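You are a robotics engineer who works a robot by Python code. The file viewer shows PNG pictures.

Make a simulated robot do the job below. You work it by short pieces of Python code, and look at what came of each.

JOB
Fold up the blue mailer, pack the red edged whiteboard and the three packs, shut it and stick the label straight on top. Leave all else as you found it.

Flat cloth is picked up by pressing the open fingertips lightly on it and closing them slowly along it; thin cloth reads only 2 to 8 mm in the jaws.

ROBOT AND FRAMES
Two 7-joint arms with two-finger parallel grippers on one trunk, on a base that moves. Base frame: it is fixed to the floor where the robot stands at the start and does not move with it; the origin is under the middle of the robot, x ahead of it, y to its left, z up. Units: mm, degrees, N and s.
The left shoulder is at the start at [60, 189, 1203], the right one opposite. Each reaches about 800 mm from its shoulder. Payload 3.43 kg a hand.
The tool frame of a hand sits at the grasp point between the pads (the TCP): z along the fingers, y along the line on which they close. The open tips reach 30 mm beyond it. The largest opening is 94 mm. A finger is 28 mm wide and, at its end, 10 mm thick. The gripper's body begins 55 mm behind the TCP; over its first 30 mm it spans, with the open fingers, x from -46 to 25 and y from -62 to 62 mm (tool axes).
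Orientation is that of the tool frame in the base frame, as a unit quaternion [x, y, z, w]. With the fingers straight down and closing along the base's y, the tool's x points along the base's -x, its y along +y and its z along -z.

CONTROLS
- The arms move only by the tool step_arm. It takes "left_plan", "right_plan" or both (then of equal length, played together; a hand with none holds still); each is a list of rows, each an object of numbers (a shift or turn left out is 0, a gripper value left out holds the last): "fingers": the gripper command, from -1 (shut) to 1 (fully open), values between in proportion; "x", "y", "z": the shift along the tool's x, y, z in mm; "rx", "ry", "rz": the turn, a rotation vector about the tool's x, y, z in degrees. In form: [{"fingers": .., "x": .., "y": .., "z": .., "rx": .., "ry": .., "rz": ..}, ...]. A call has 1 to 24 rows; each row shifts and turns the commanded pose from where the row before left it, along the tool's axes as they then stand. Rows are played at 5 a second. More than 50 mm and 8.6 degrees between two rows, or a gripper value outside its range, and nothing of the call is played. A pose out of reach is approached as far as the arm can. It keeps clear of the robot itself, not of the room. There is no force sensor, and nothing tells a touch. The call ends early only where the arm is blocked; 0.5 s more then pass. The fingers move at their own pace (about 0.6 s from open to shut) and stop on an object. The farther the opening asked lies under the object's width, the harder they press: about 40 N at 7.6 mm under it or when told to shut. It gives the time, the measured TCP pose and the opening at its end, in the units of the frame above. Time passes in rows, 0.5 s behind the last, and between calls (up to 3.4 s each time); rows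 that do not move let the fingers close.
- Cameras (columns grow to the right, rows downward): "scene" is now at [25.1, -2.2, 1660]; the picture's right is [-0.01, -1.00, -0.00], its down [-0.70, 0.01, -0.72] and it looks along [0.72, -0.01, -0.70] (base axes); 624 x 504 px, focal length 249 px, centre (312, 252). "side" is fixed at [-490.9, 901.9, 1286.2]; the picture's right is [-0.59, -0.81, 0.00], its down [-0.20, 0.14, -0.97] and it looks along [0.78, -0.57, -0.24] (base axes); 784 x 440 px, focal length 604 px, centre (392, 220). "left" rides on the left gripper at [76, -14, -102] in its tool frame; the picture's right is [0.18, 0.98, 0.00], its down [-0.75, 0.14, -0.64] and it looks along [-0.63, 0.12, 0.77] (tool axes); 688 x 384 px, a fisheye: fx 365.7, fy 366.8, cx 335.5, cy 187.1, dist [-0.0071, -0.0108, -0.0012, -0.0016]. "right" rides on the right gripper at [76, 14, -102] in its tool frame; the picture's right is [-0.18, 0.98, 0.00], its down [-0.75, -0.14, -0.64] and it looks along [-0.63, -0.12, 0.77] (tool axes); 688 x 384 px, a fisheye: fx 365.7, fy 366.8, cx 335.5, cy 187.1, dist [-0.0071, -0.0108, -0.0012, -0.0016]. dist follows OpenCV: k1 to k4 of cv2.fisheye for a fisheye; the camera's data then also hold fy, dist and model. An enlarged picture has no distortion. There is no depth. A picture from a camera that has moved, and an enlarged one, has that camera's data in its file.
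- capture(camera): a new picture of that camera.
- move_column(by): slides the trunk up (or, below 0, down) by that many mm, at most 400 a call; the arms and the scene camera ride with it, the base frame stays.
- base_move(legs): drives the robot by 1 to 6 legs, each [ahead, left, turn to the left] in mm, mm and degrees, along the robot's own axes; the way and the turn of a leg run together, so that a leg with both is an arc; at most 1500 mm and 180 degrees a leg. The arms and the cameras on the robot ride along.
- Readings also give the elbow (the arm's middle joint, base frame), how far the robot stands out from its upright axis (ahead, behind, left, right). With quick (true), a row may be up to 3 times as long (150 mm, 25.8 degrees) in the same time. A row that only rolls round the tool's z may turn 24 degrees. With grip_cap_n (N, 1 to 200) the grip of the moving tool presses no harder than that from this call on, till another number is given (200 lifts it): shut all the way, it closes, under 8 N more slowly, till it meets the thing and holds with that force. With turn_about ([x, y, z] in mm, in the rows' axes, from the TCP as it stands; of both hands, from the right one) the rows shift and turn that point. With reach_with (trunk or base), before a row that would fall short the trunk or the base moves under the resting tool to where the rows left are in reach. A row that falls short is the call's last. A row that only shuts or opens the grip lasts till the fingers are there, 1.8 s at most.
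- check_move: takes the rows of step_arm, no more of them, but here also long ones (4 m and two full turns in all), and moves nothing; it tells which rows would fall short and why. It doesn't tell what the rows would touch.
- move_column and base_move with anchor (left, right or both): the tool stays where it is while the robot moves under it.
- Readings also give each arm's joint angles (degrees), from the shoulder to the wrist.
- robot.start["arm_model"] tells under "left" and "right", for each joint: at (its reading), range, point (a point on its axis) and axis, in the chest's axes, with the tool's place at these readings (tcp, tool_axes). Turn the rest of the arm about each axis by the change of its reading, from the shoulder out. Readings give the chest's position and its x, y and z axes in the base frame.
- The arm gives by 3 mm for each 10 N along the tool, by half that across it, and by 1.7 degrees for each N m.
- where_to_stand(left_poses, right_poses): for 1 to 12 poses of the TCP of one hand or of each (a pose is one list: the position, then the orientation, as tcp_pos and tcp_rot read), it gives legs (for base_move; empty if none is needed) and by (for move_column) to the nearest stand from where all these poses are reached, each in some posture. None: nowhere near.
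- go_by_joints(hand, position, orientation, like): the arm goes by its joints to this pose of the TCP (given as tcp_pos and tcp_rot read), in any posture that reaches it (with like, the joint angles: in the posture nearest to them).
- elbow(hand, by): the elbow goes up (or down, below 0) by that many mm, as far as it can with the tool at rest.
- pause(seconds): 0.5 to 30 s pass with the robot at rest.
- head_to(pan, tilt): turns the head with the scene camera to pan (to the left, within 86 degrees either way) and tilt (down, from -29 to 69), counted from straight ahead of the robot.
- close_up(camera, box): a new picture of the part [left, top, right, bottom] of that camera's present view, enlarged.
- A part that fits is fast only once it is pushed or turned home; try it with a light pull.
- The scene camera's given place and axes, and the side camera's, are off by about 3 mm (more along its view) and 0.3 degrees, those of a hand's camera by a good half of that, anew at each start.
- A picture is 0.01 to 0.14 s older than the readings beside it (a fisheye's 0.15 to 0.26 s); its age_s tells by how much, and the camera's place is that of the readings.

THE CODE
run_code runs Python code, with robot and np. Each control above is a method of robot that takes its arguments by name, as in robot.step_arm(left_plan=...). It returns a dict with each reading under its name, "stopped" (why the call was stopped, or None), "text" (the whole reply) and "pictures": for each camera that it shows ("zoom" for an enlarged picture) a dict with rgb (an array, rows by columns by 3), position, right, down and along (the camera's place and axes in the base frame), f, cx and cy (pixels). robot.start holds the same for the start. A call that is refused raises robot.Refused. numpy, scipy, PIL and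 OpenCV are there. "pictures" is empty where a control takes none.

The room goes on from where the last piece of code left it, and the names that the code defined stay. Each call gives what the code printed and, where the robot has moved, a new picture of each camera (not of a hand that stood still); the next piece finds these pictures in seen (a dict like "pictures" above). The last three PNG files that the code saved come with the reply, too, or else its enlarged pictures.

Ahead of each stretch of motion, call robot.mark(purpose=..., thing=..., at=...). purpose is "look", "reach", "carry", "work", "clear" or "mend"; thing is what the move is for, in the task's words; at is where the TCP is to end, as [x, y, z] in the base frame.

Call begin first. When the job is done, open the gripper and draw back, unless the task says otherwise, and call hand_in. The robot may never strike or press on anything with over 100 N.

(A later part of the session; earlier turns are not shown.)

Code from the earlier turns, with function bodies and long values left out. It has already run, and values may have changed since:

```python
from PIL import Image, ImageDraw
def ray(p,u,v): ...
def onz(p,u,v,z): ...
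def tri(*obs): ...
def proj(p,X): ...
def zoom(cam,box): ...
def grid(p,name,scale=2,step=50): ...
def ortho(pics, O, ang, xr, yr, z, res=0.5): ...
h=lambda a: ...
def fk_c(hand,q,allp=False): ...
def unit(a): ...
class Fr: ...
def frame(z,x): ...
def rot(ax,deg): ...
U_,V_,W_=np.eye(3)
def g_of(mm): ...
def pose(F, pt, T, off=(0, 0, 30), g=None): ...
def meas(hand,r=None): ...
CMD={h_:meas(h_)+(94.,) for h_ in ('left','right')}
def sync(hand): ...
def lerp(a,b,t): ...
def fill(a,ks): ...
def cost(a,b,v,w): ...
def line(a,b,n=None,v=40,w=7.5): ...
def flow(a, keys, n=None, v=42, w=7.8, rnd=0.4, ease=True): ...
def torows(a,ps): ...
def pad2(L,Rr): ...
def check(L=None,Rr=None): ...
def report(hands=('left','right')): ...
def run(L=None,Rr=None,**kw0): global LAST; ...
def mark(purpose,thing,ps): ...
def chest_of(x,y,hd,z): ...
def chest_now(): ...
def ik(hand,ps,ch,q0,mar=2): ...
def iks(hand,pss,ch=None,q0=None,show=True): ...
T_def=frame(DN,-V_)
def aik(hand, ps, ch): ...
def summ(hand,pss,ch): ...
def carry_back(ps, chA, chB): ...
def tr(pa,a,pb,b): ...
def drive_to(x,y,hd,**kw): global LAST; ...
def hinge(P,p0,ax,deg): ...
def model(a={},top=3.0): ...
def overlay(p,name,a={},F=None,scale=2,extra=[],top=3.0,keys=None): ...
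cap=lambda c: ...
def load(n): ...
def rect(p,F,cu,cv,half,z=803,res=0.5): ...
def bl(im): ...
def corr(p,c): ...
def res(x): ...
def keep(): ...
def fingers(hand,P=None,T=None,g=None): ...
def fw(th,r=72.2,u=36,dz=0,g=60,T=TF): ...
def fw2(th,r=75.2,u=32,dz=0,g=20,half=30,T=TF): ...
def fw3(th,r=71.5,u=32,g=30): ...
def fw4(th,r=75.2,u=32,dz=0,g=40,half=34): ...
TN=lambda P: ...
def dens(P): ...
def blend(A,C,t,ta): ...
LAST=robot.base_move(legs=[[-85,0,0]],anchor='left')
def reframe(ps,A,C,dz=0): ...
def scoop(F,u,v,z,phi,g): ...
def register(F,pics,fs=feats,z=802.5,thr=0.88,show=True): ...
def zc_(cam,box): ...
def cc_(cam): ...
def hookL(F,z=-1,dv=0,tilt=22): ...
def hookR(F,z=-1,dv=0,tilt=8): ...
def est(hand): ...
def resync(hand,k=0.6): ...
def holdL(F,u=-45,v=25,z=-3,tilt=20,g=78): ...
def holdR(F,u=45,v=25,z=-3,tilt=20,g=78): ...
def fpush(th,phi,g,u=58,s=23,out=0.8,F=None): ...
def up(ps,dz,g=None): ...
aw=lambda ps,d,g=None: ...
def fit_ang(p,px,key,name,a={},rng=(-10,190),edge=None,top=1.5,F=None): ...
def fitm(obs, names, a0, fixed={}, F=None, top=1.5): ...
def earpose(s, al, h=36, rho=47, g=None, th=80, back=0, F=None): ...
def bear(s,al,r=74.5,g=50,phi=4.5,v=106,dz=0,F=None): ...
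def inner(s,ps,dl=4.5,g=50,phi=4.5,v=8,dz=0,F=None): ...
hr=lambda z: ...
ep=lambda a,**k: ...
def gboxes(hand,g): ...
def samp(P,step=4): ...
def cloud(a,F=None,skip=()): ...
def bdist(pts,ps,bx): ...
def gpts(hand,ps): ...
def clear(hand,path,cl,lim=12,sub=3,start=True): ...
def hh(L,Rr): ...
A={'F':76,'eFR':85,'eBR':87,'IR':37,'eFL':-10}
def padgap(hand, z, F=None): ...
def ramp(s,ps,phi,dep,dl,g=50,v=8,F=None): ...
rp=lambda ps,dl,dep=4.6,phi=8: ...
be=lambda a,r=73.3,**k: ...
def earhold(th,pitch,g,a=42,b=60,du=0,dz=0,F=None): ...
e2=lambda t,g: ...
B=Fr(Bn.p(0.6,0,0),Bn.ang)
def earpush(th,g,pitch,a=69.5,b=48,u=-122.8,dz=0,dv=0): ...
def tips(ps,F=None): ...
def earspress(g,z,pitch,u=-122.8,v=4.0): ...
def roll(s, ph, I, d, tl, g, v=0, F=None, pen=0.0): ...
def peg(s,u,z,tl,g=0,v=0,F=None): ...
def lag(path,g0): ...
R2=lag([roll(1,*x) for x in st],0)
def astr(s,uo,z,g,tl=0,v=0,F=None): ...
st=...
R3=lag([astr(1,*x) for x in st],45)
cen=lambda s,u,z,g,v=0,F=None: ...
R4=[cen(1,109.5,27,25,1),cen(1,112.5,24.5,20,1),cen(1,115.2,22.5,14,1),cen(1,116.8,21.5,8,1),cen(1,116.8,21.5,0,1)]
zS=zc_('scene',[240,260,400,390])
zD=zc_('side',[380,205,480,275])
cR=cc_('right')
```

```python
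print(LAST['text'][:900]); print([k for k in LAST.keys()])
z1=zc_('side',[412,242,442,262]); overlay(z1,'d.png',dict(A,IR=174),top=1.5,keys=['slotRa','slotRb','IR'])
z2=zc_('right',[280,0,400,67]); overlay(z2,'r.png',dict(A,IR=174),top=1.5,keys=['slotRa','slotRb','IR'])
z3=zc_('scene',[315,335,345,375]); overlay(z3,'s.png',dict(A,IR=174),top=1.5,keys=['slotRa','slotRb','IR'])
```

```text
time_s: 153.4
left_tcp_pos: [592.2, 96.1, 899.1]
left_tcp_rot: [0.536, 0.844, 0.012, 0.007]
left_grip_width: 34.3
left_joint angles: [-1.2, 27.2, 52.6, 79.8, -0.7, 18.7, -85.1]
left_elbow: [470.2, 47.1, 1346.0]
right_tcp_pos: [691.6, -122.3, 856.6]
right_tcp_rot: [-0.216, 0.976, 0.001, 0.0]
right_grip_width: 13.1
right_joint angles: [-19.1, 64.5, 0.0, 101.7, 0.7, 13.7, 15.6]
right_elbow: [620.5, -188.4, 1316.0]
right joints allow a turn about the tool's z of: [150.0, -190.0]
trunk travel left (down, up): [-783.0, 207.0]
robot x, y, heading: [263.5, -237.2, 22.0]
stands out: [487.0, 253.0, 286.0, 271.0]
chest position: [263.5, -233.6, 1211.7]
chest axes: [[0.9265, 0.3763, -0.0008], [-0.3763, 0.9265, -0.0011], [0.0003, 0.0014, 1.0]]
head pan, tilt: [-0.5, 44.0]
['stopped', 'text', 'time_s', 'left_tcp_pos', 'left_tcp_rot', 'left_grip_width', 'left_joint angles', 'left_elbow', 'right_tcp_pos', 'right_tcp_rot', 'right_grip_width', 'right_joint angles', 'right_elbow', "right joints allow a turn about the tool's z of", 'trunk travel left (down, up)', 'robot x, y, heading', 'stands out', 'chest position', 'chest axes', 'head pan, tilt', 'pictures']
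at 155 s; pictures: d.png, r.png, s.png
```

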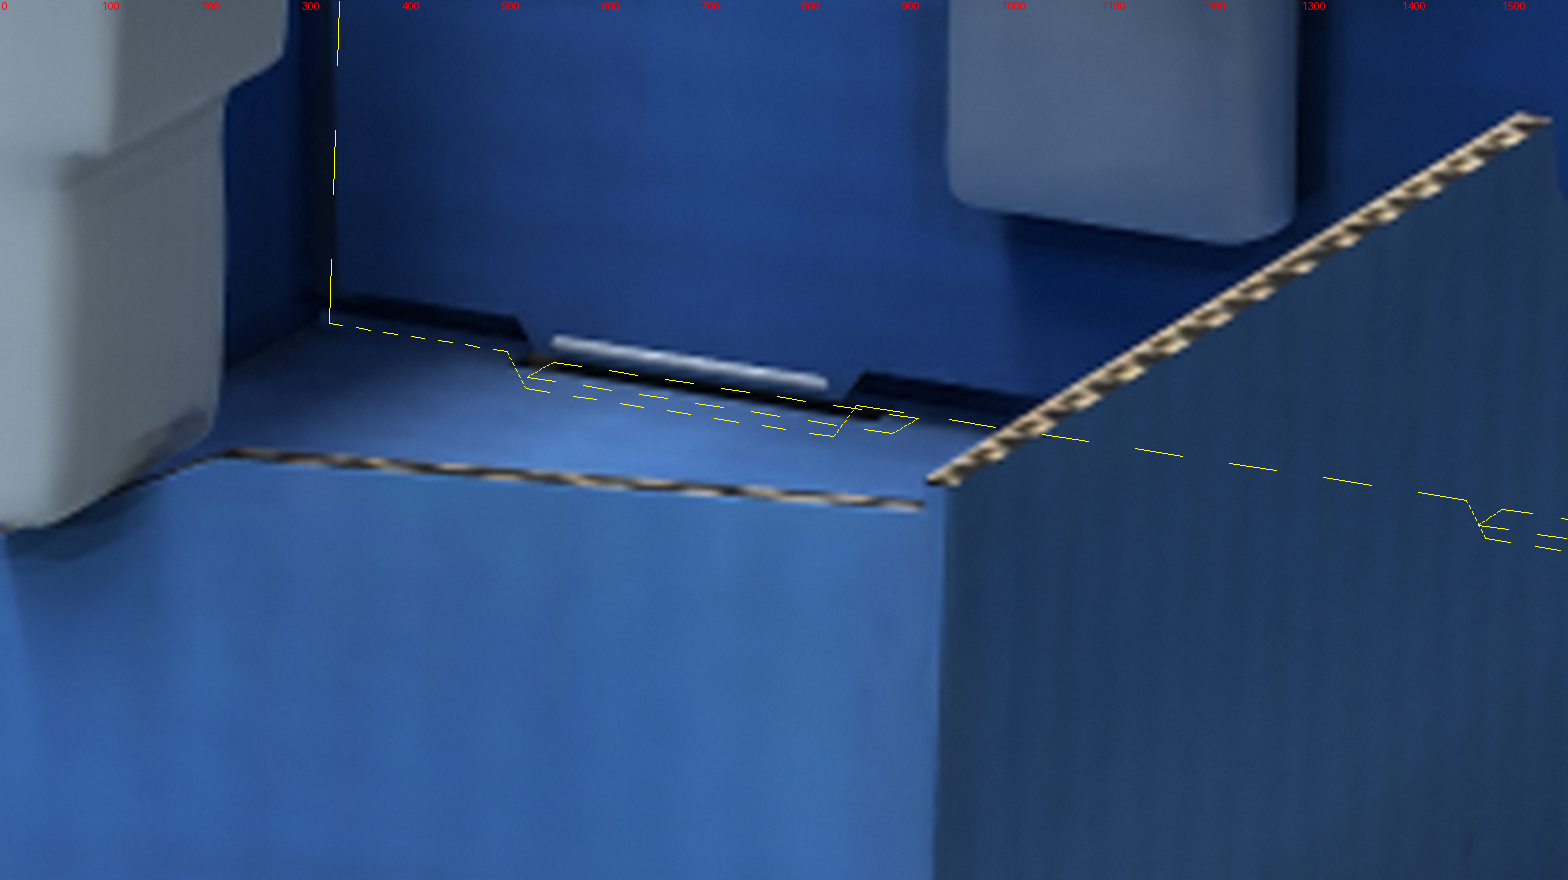

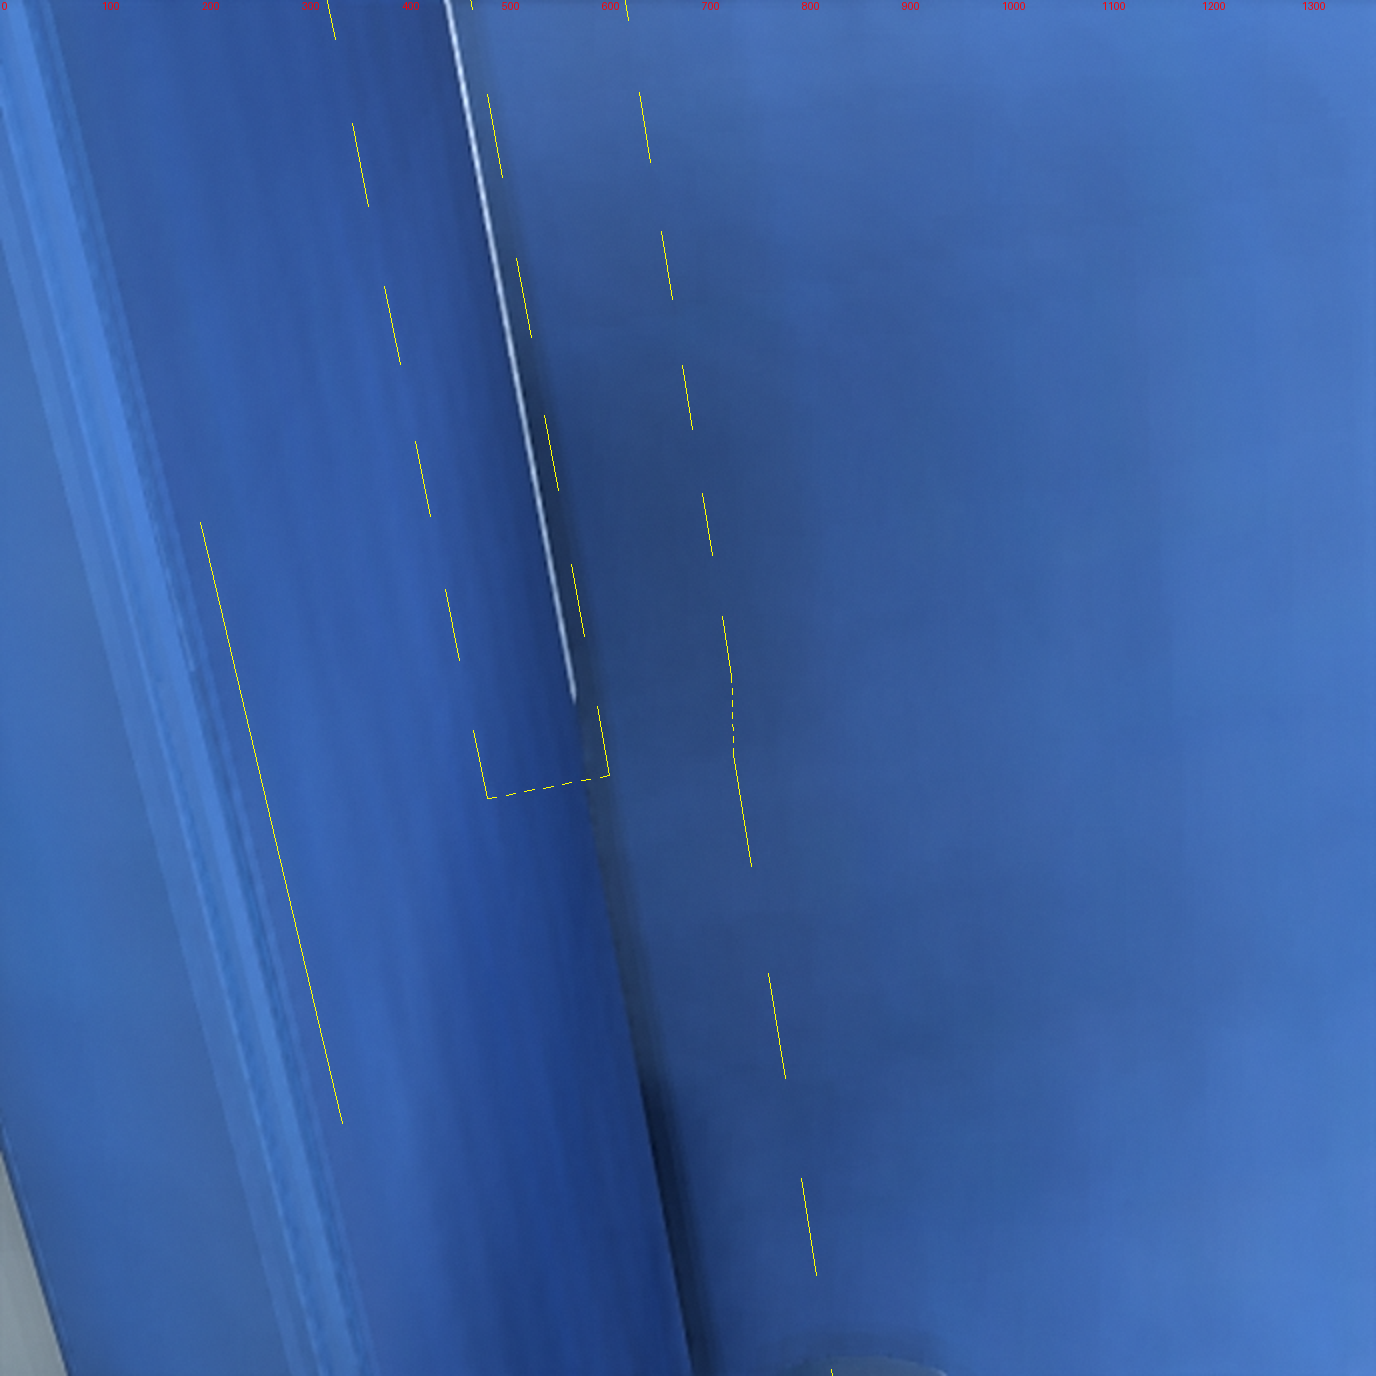

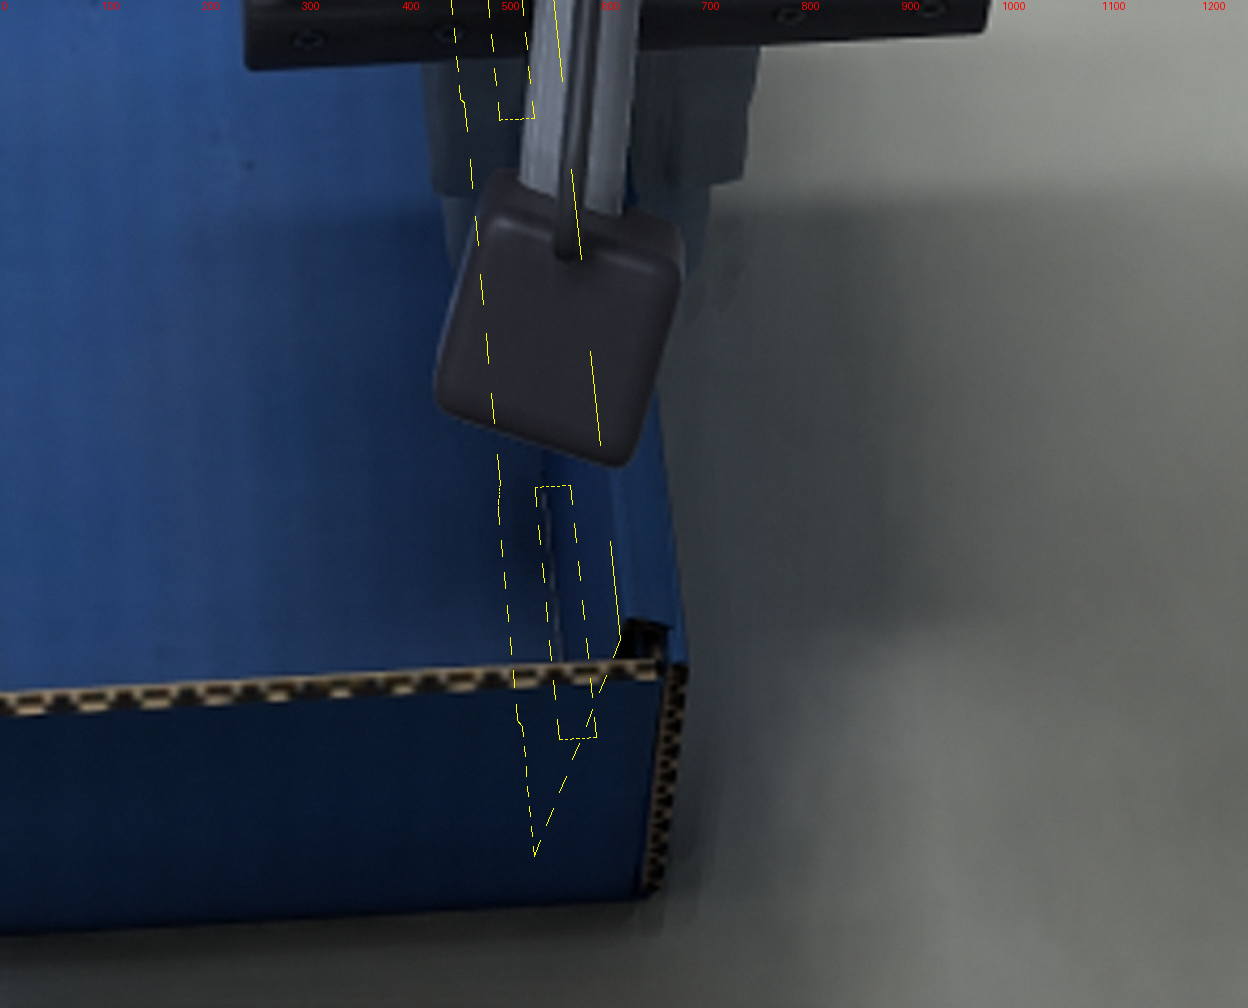

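```python
r=robot.capture(camera='right');print(r['text'][:700])
z2=zc_('right',[250,60,390,240]); overlay(z2,'r.png',dict(A,IR=180),top=1.5,keys=['SR','IR'],extra=fingers('right'))
z1=zc_('side',[420,215,470,255]); overlay(z1,'d.png',dict(A,IR=180),top=1.5,keys=['SR','IR'],extra=fingers('right'))
```

```text
taken
at 155 s; pictures: r.png, d.png
```

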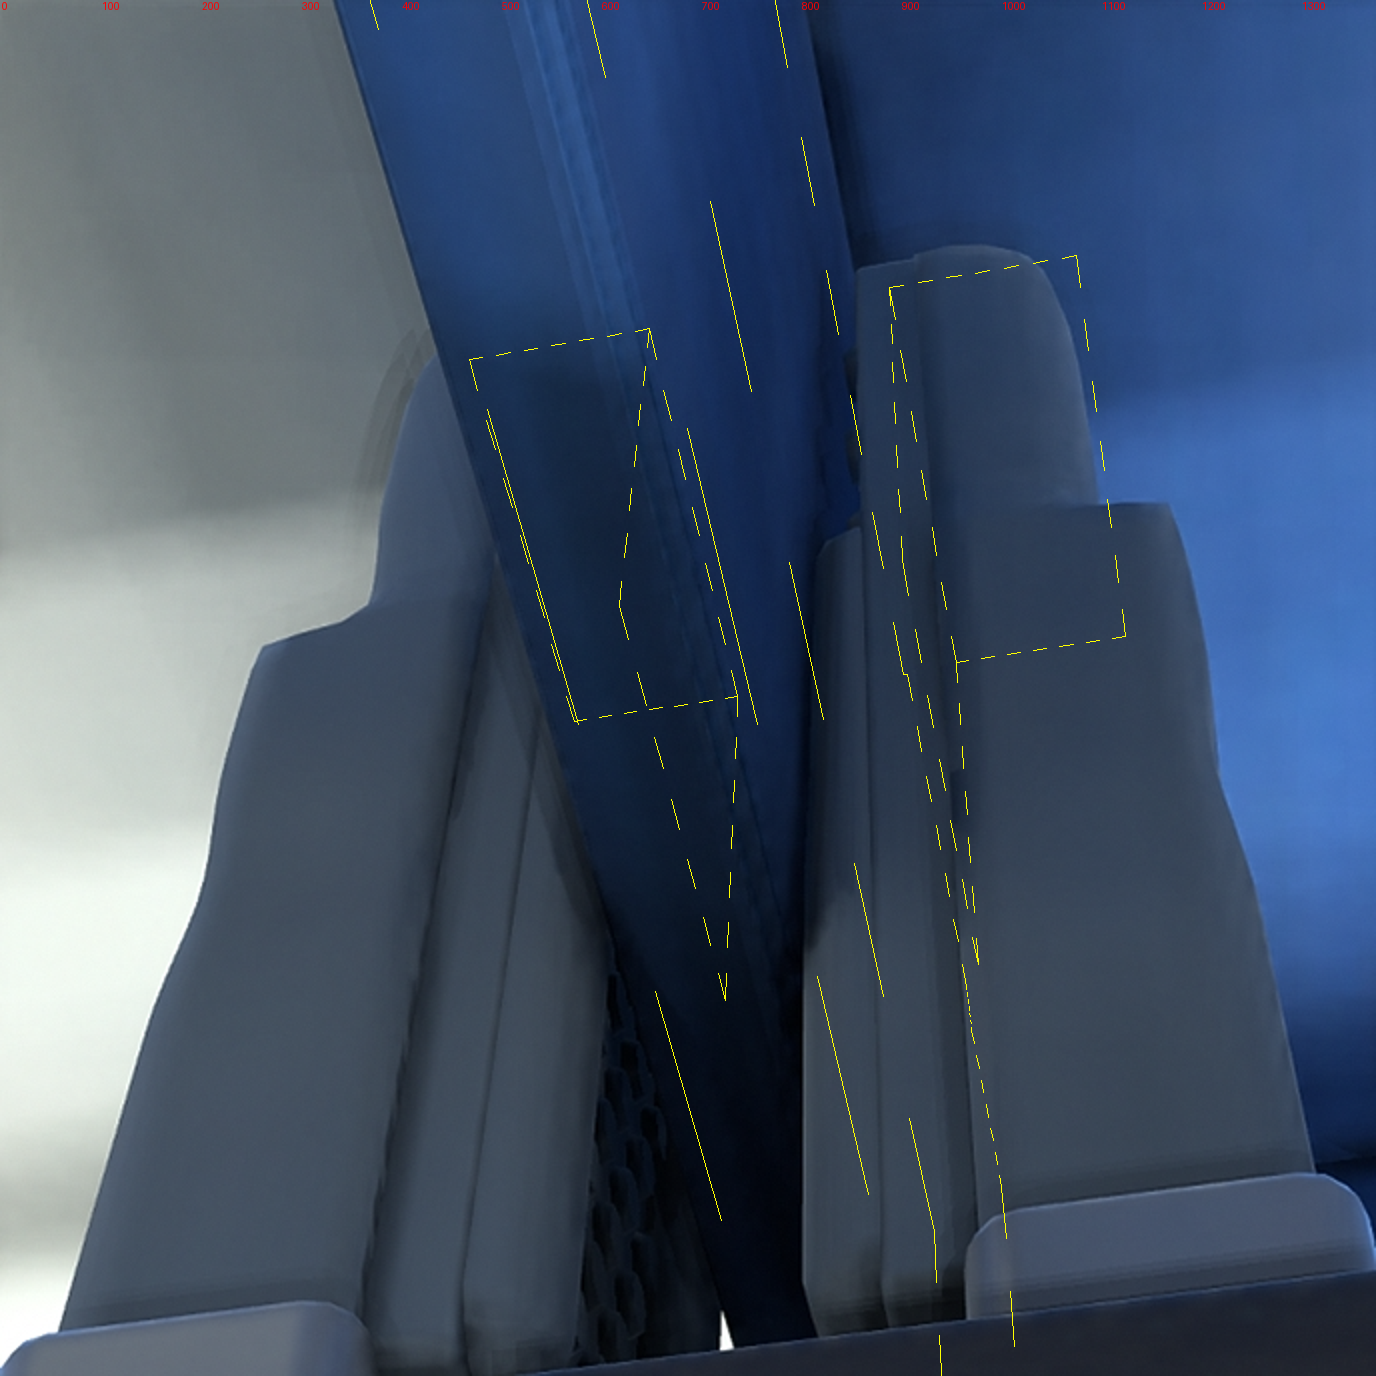

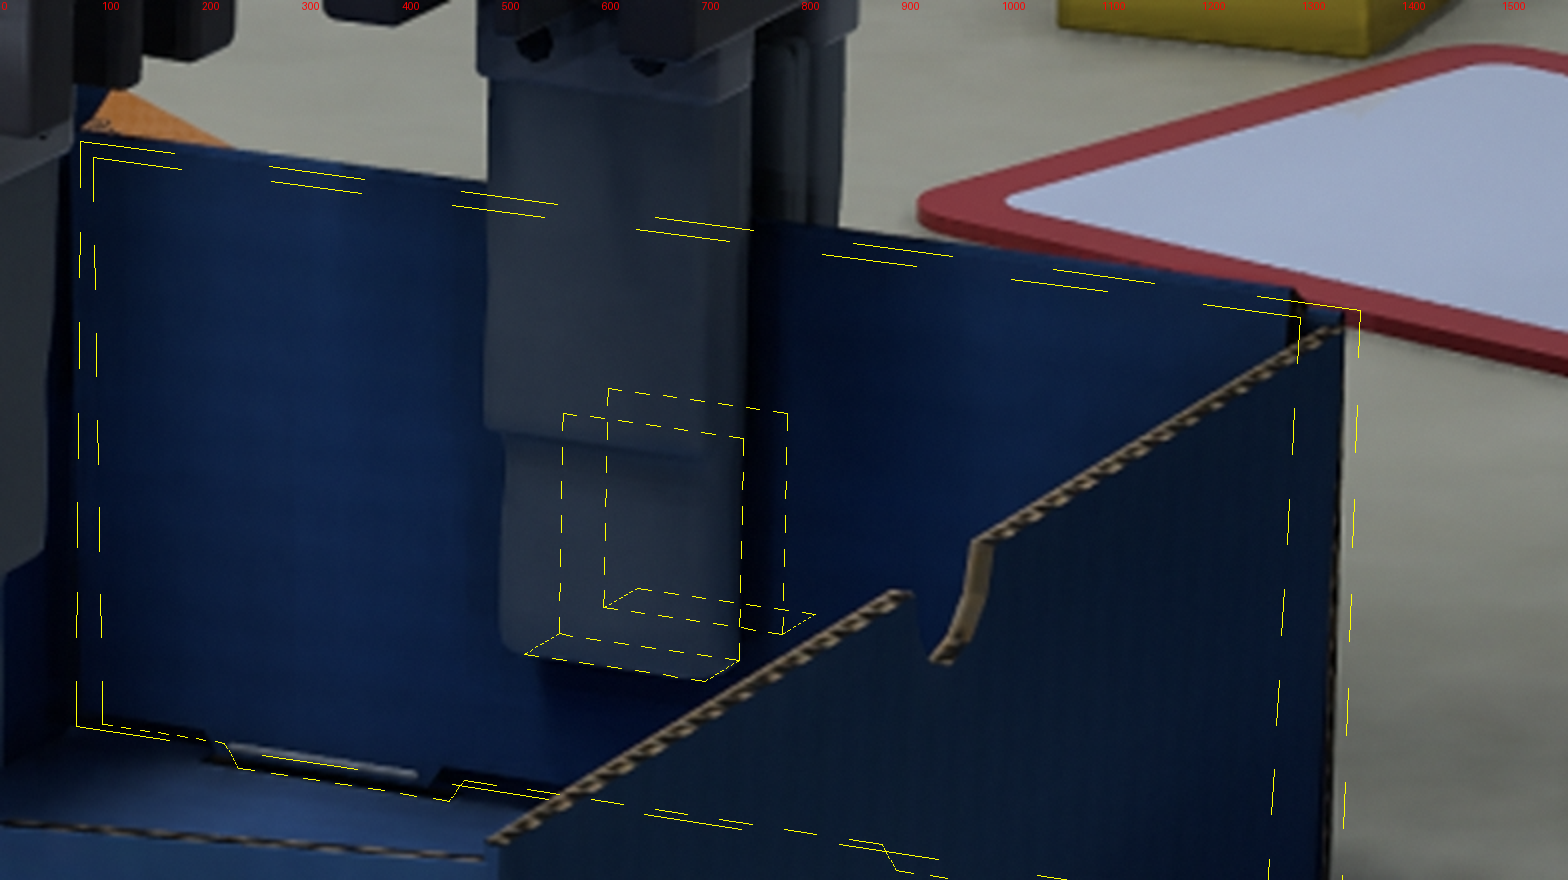

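```python
R5=[cen(1,116.8,19,0,1),cen(1,116.8,15.5,0,1),cen(1,116.8,12,0,1)]
mark('work','blue mailer: press the right inner wall down so its tabs click',R5[-1])
run(None,R5,grip_cap_n=18)
print(LAST['text'][-200:])
z1=zc_('side',[412,222,472,262]); overlay(z1,'d.png',A,top=1.5,keys=[])
z3=zc_('scene',[315,335,345,375]); overlay(z3,'s.png',A,top=1.5,keys=[])
```

```text
left tip(box) [-123.96    3.77   69.02] err [-0.58 -1.49  0.1 ] rot err [ 0.1   0.06 -0.1 ] grip 34.0 q [-1.2, 27.4, 52.5, 79.6, -0.8, 18.6, -85.1]
right tip(box) [116.63   2.01  22.9 ] err [-0.2   0.89 10.9 ] rot err [ 0.22 -0.05 -0.04] grip 13.1 q [-19.1, 65.1, 0.1, 101.1, -0.4, 13.4, 16.7]
t 155.5 chest [263.2, -234.8, 1210.2]
0]
stands out: [487.0, 253.0, 286.0, 271.0]
chest position: [263.2, -234.8, 1210.2]
chest axes: [[0.9266, 0.376, 0.0006], [-0.376, 0.9266, -0.001], [-0.0009, 0.0007, 1.0]]
head pan, tilt: [-0.5, 44.0]
at 156 s; pictures: scene, right, side, d.png, s.png
```

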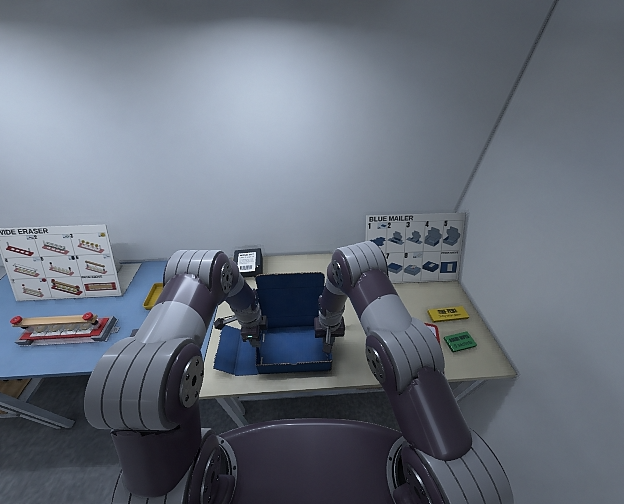

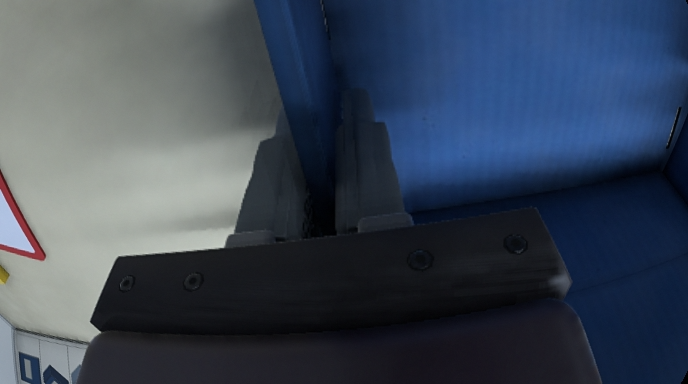

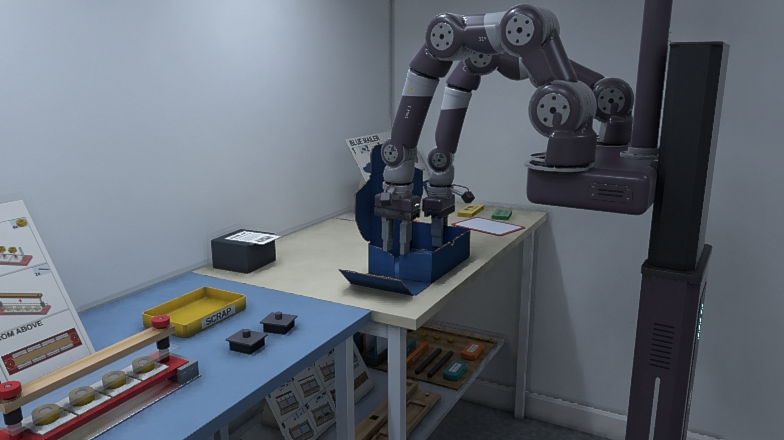

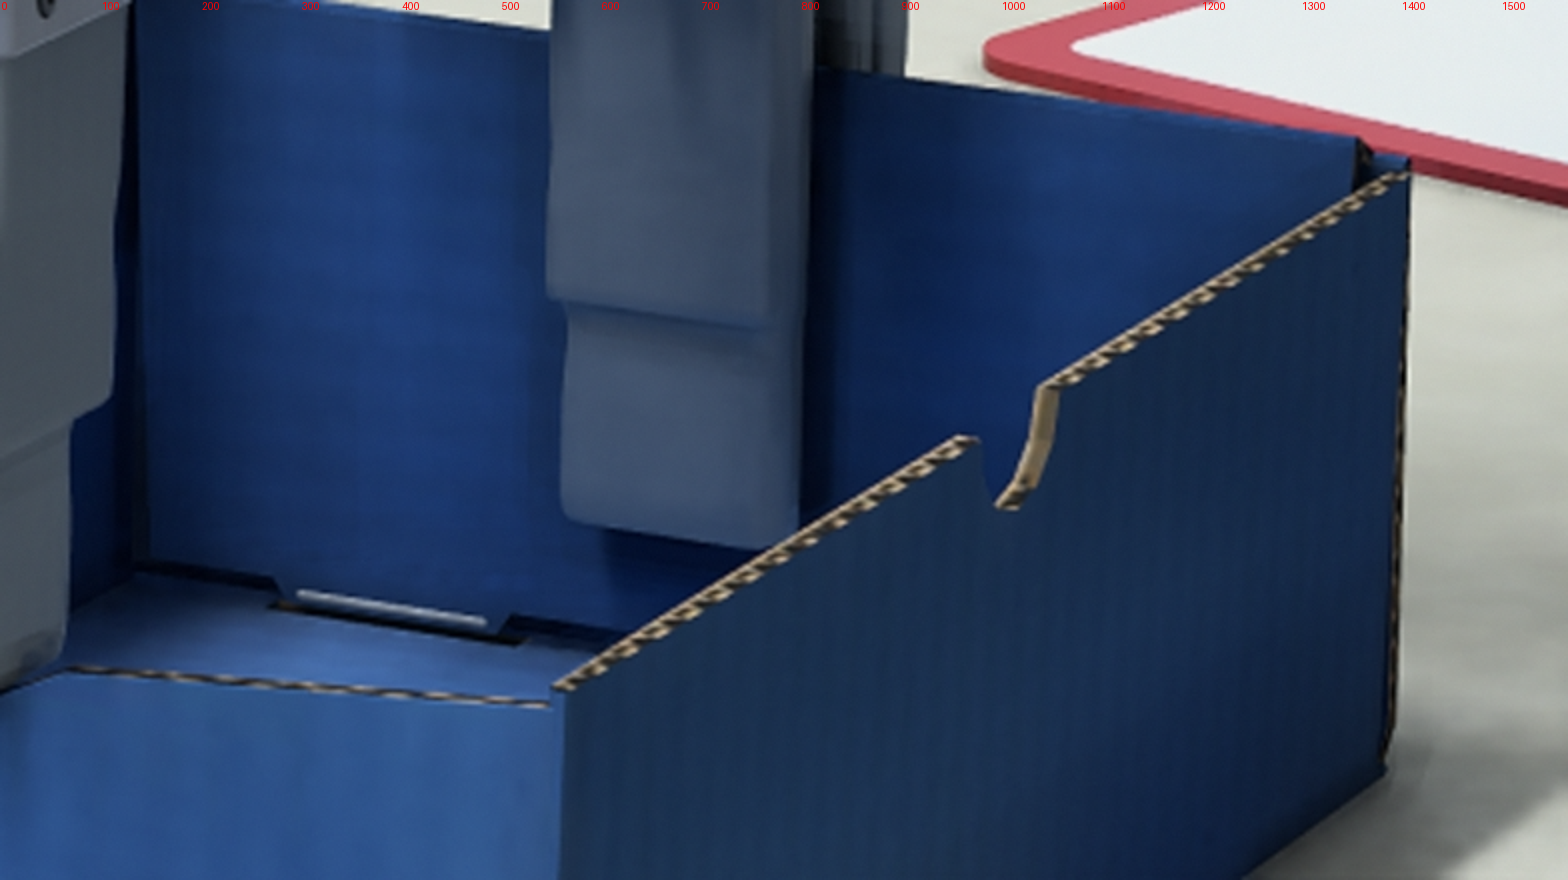

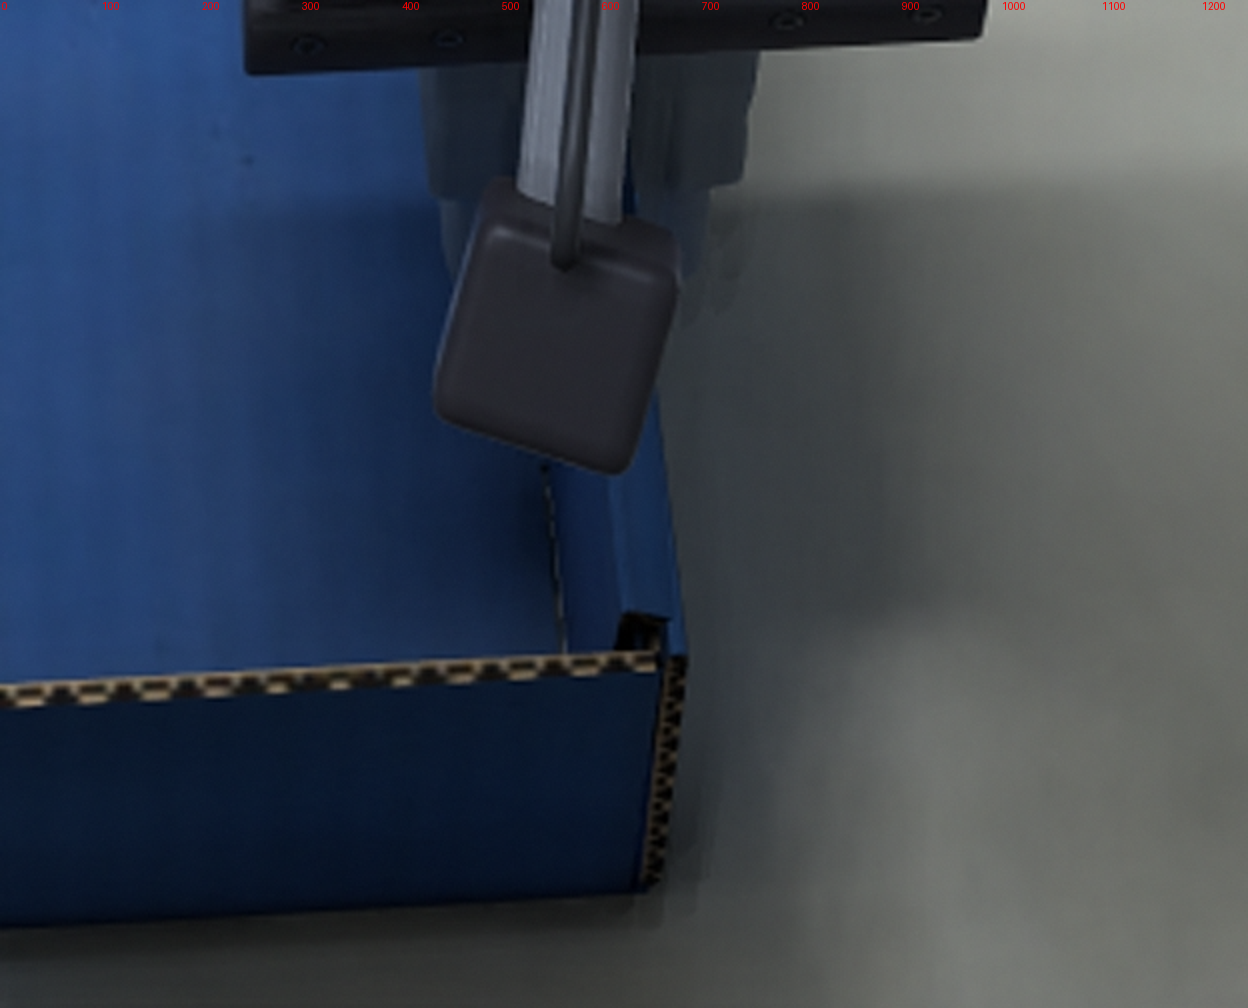

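```python
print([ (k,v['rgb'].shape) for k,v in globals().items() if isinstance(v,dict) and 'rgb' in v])
z=zoom('scene',[400,208,470,262]); Image.fromarray(z['rgb']).resize((1248,1008),Image.BICUBIC).save('c.png')
z2=zc_('right',[300,0,360,60]); Image.fromarray(z2['rgb']).save('r.png')
z1=zc_('side',[416,248,436,260]); Image.fromarray(z1['rgb']).resize((1568,880),Image.BICUBIC).save('d.png')
```

```text
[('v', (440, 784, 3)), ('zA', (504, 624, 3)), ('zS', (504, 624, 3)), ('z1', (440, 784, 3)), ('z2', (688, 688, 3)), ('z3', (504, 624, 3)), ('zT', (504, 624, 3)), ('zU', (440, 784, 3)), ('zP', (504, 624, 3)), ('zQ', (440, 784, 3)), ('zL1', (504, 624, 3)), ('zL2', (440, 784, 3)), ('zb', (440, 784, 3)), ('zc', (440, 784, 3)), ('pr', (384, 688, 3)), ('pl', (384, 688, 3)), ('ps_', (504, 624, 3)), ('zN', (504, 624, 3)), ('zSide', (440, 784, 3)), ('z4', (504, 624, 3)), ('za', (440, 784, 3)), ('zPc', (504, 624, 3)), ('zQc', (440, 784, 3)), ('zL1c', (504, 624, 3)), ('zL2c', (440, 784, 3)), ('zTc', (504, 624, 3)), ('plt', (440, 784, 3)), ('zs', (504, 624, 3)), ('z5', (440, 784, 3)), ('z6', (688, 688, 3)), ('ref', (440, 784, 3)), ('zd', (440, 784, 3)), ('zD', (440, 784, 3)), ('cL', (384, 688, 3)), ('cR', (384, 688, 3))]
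at 156 s; pictures: c.png, r.png, d.png
```

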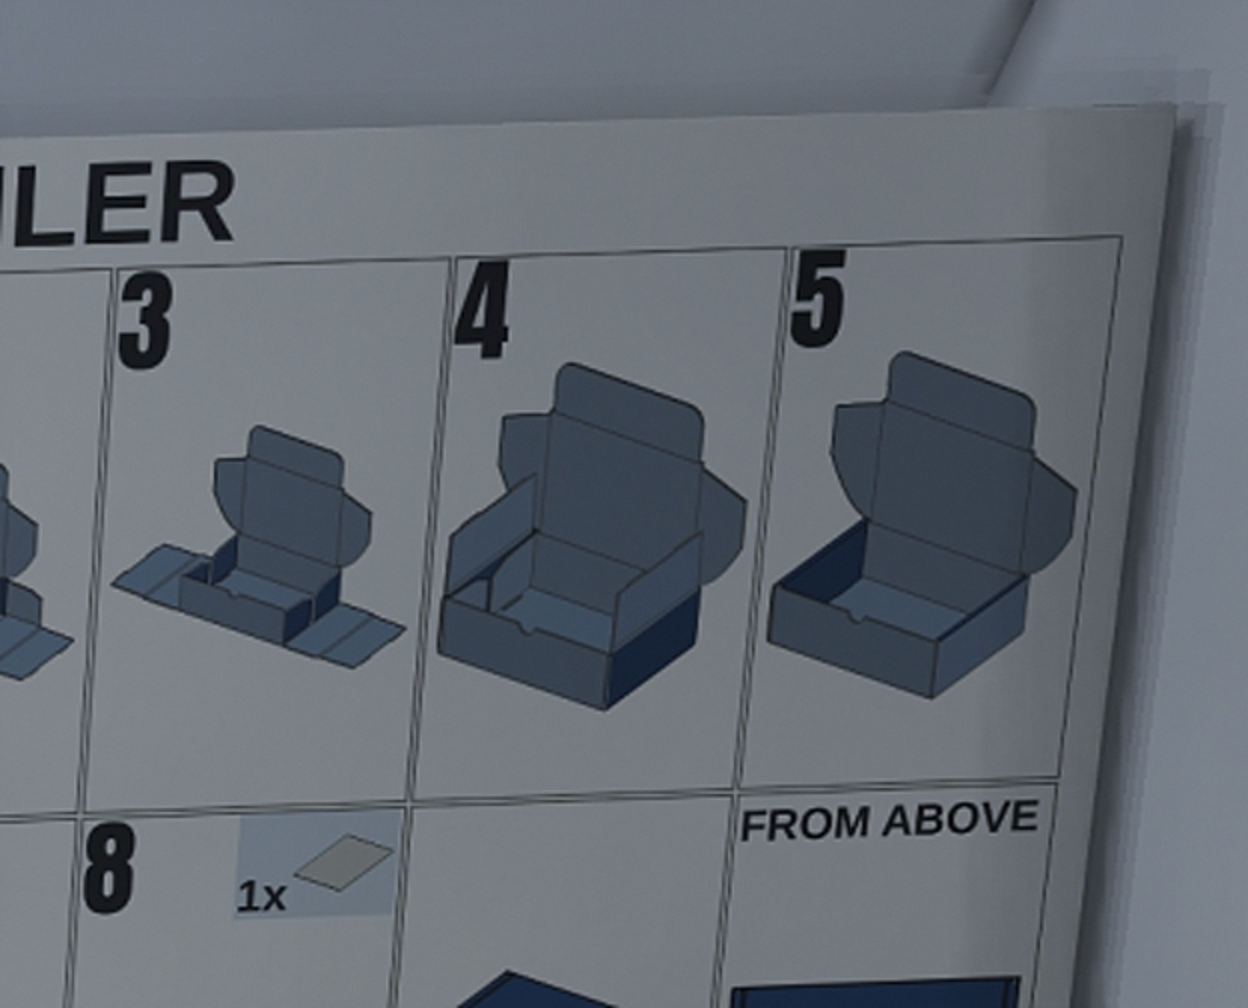

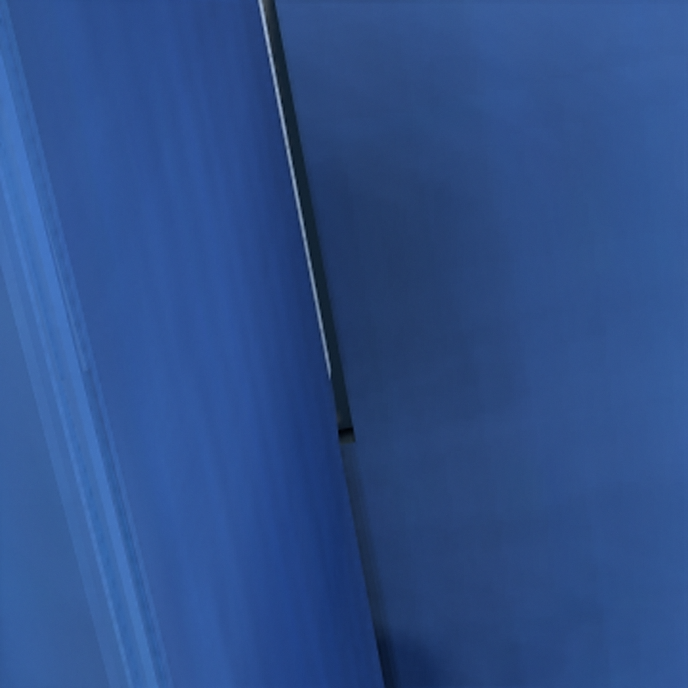

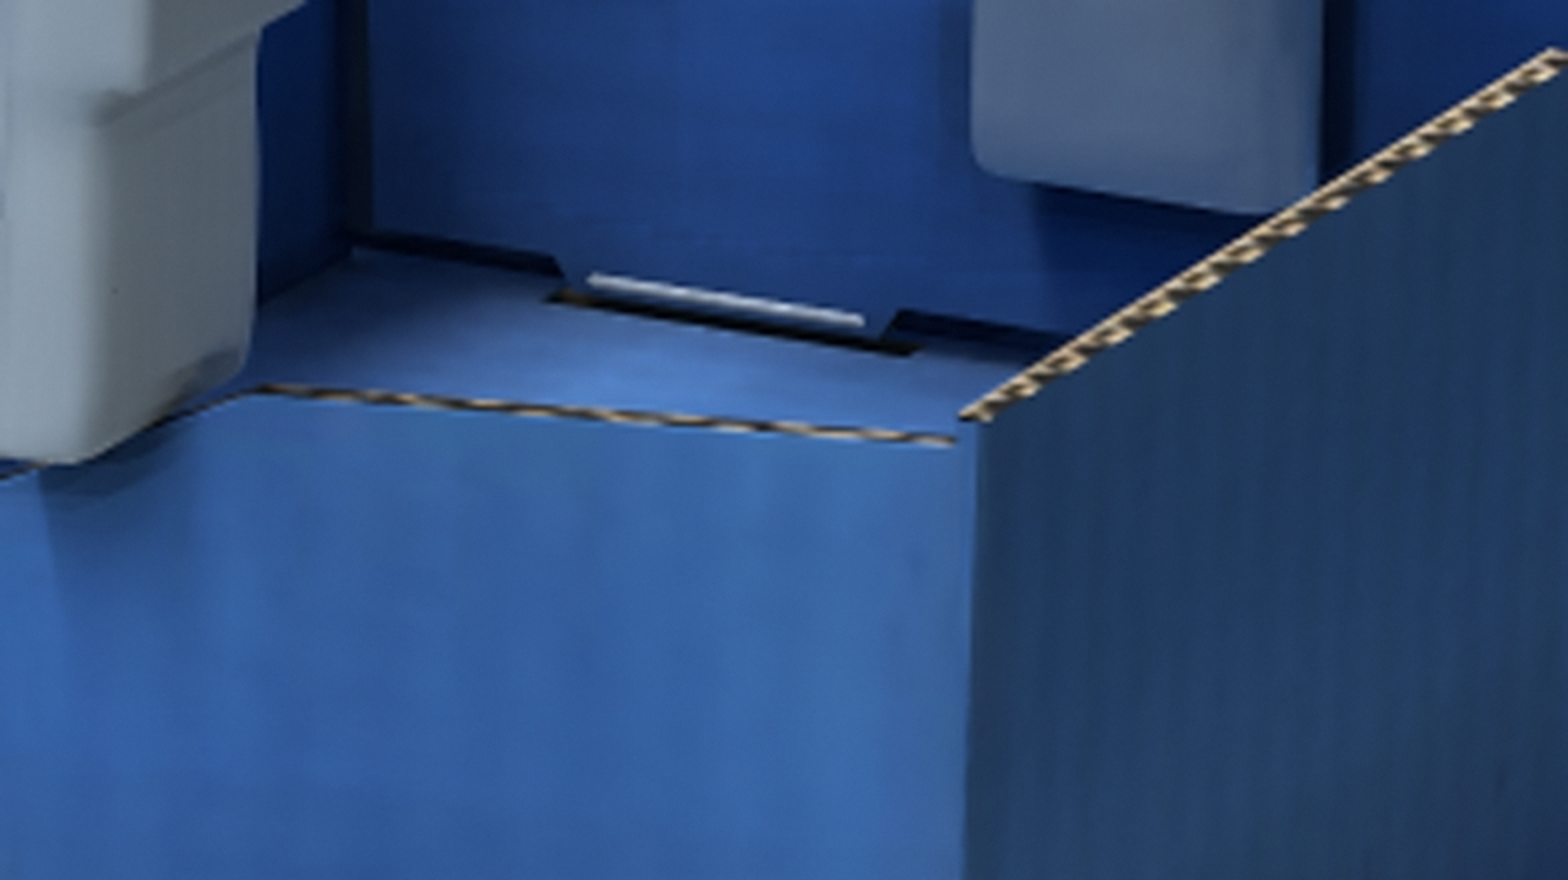

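```python
def bz(p,px,z,F=None): return (F or B).inv(onz(p,px[0],px[1],800+z)).round(1)
print('tab face',bz(z2,(296,190),3.5),'slot edge',bz(z2,(353,430),3),bz(z2,(274,0),3),'wall foot',bz(z2,(360,550),5.5))
for z in (77,79,81): print(z,'top inner',bz(z2,(87,370),z),bz(z2,(165,688),z),'band outer',bz(z2,(113,688),z))
z4=zc_('right',[230,0,350,120]); overlay(z4,'r.png',A,top=1.5,keys=['SR','slotRa'])
z5=zc_('scene',[322,352,338,366]); overlay(z5,'s.png',A,top=1.5,keys=[])
z6=zc_('side',[458,222,476,234]); overlay(z6,'d.png',A,top=1.5,keys=[])
```

```text
tab face [112.5 -41.1   3.5] slot edge [111.8 -28.2   3. ] [111.8 -50.    3. ] wall foot [112.5 -22.3   5.5]
77 top inner [114.2 -53.3  77. ] [114.2 -43.6  77. ] band outer [115.8 -43.9  77. ]
79 top inner [113.9 -53.8  79. ] [113.8 -44.4  79. ] band outer [115.4 -44.6  79. ]
81 top inner [113.5 -54.3  81. ] [113.5 -45.1  81. ] band outer [115.1 -45.4  81. ]
at 156 s; pictures: r.png, s.png, d.png
```

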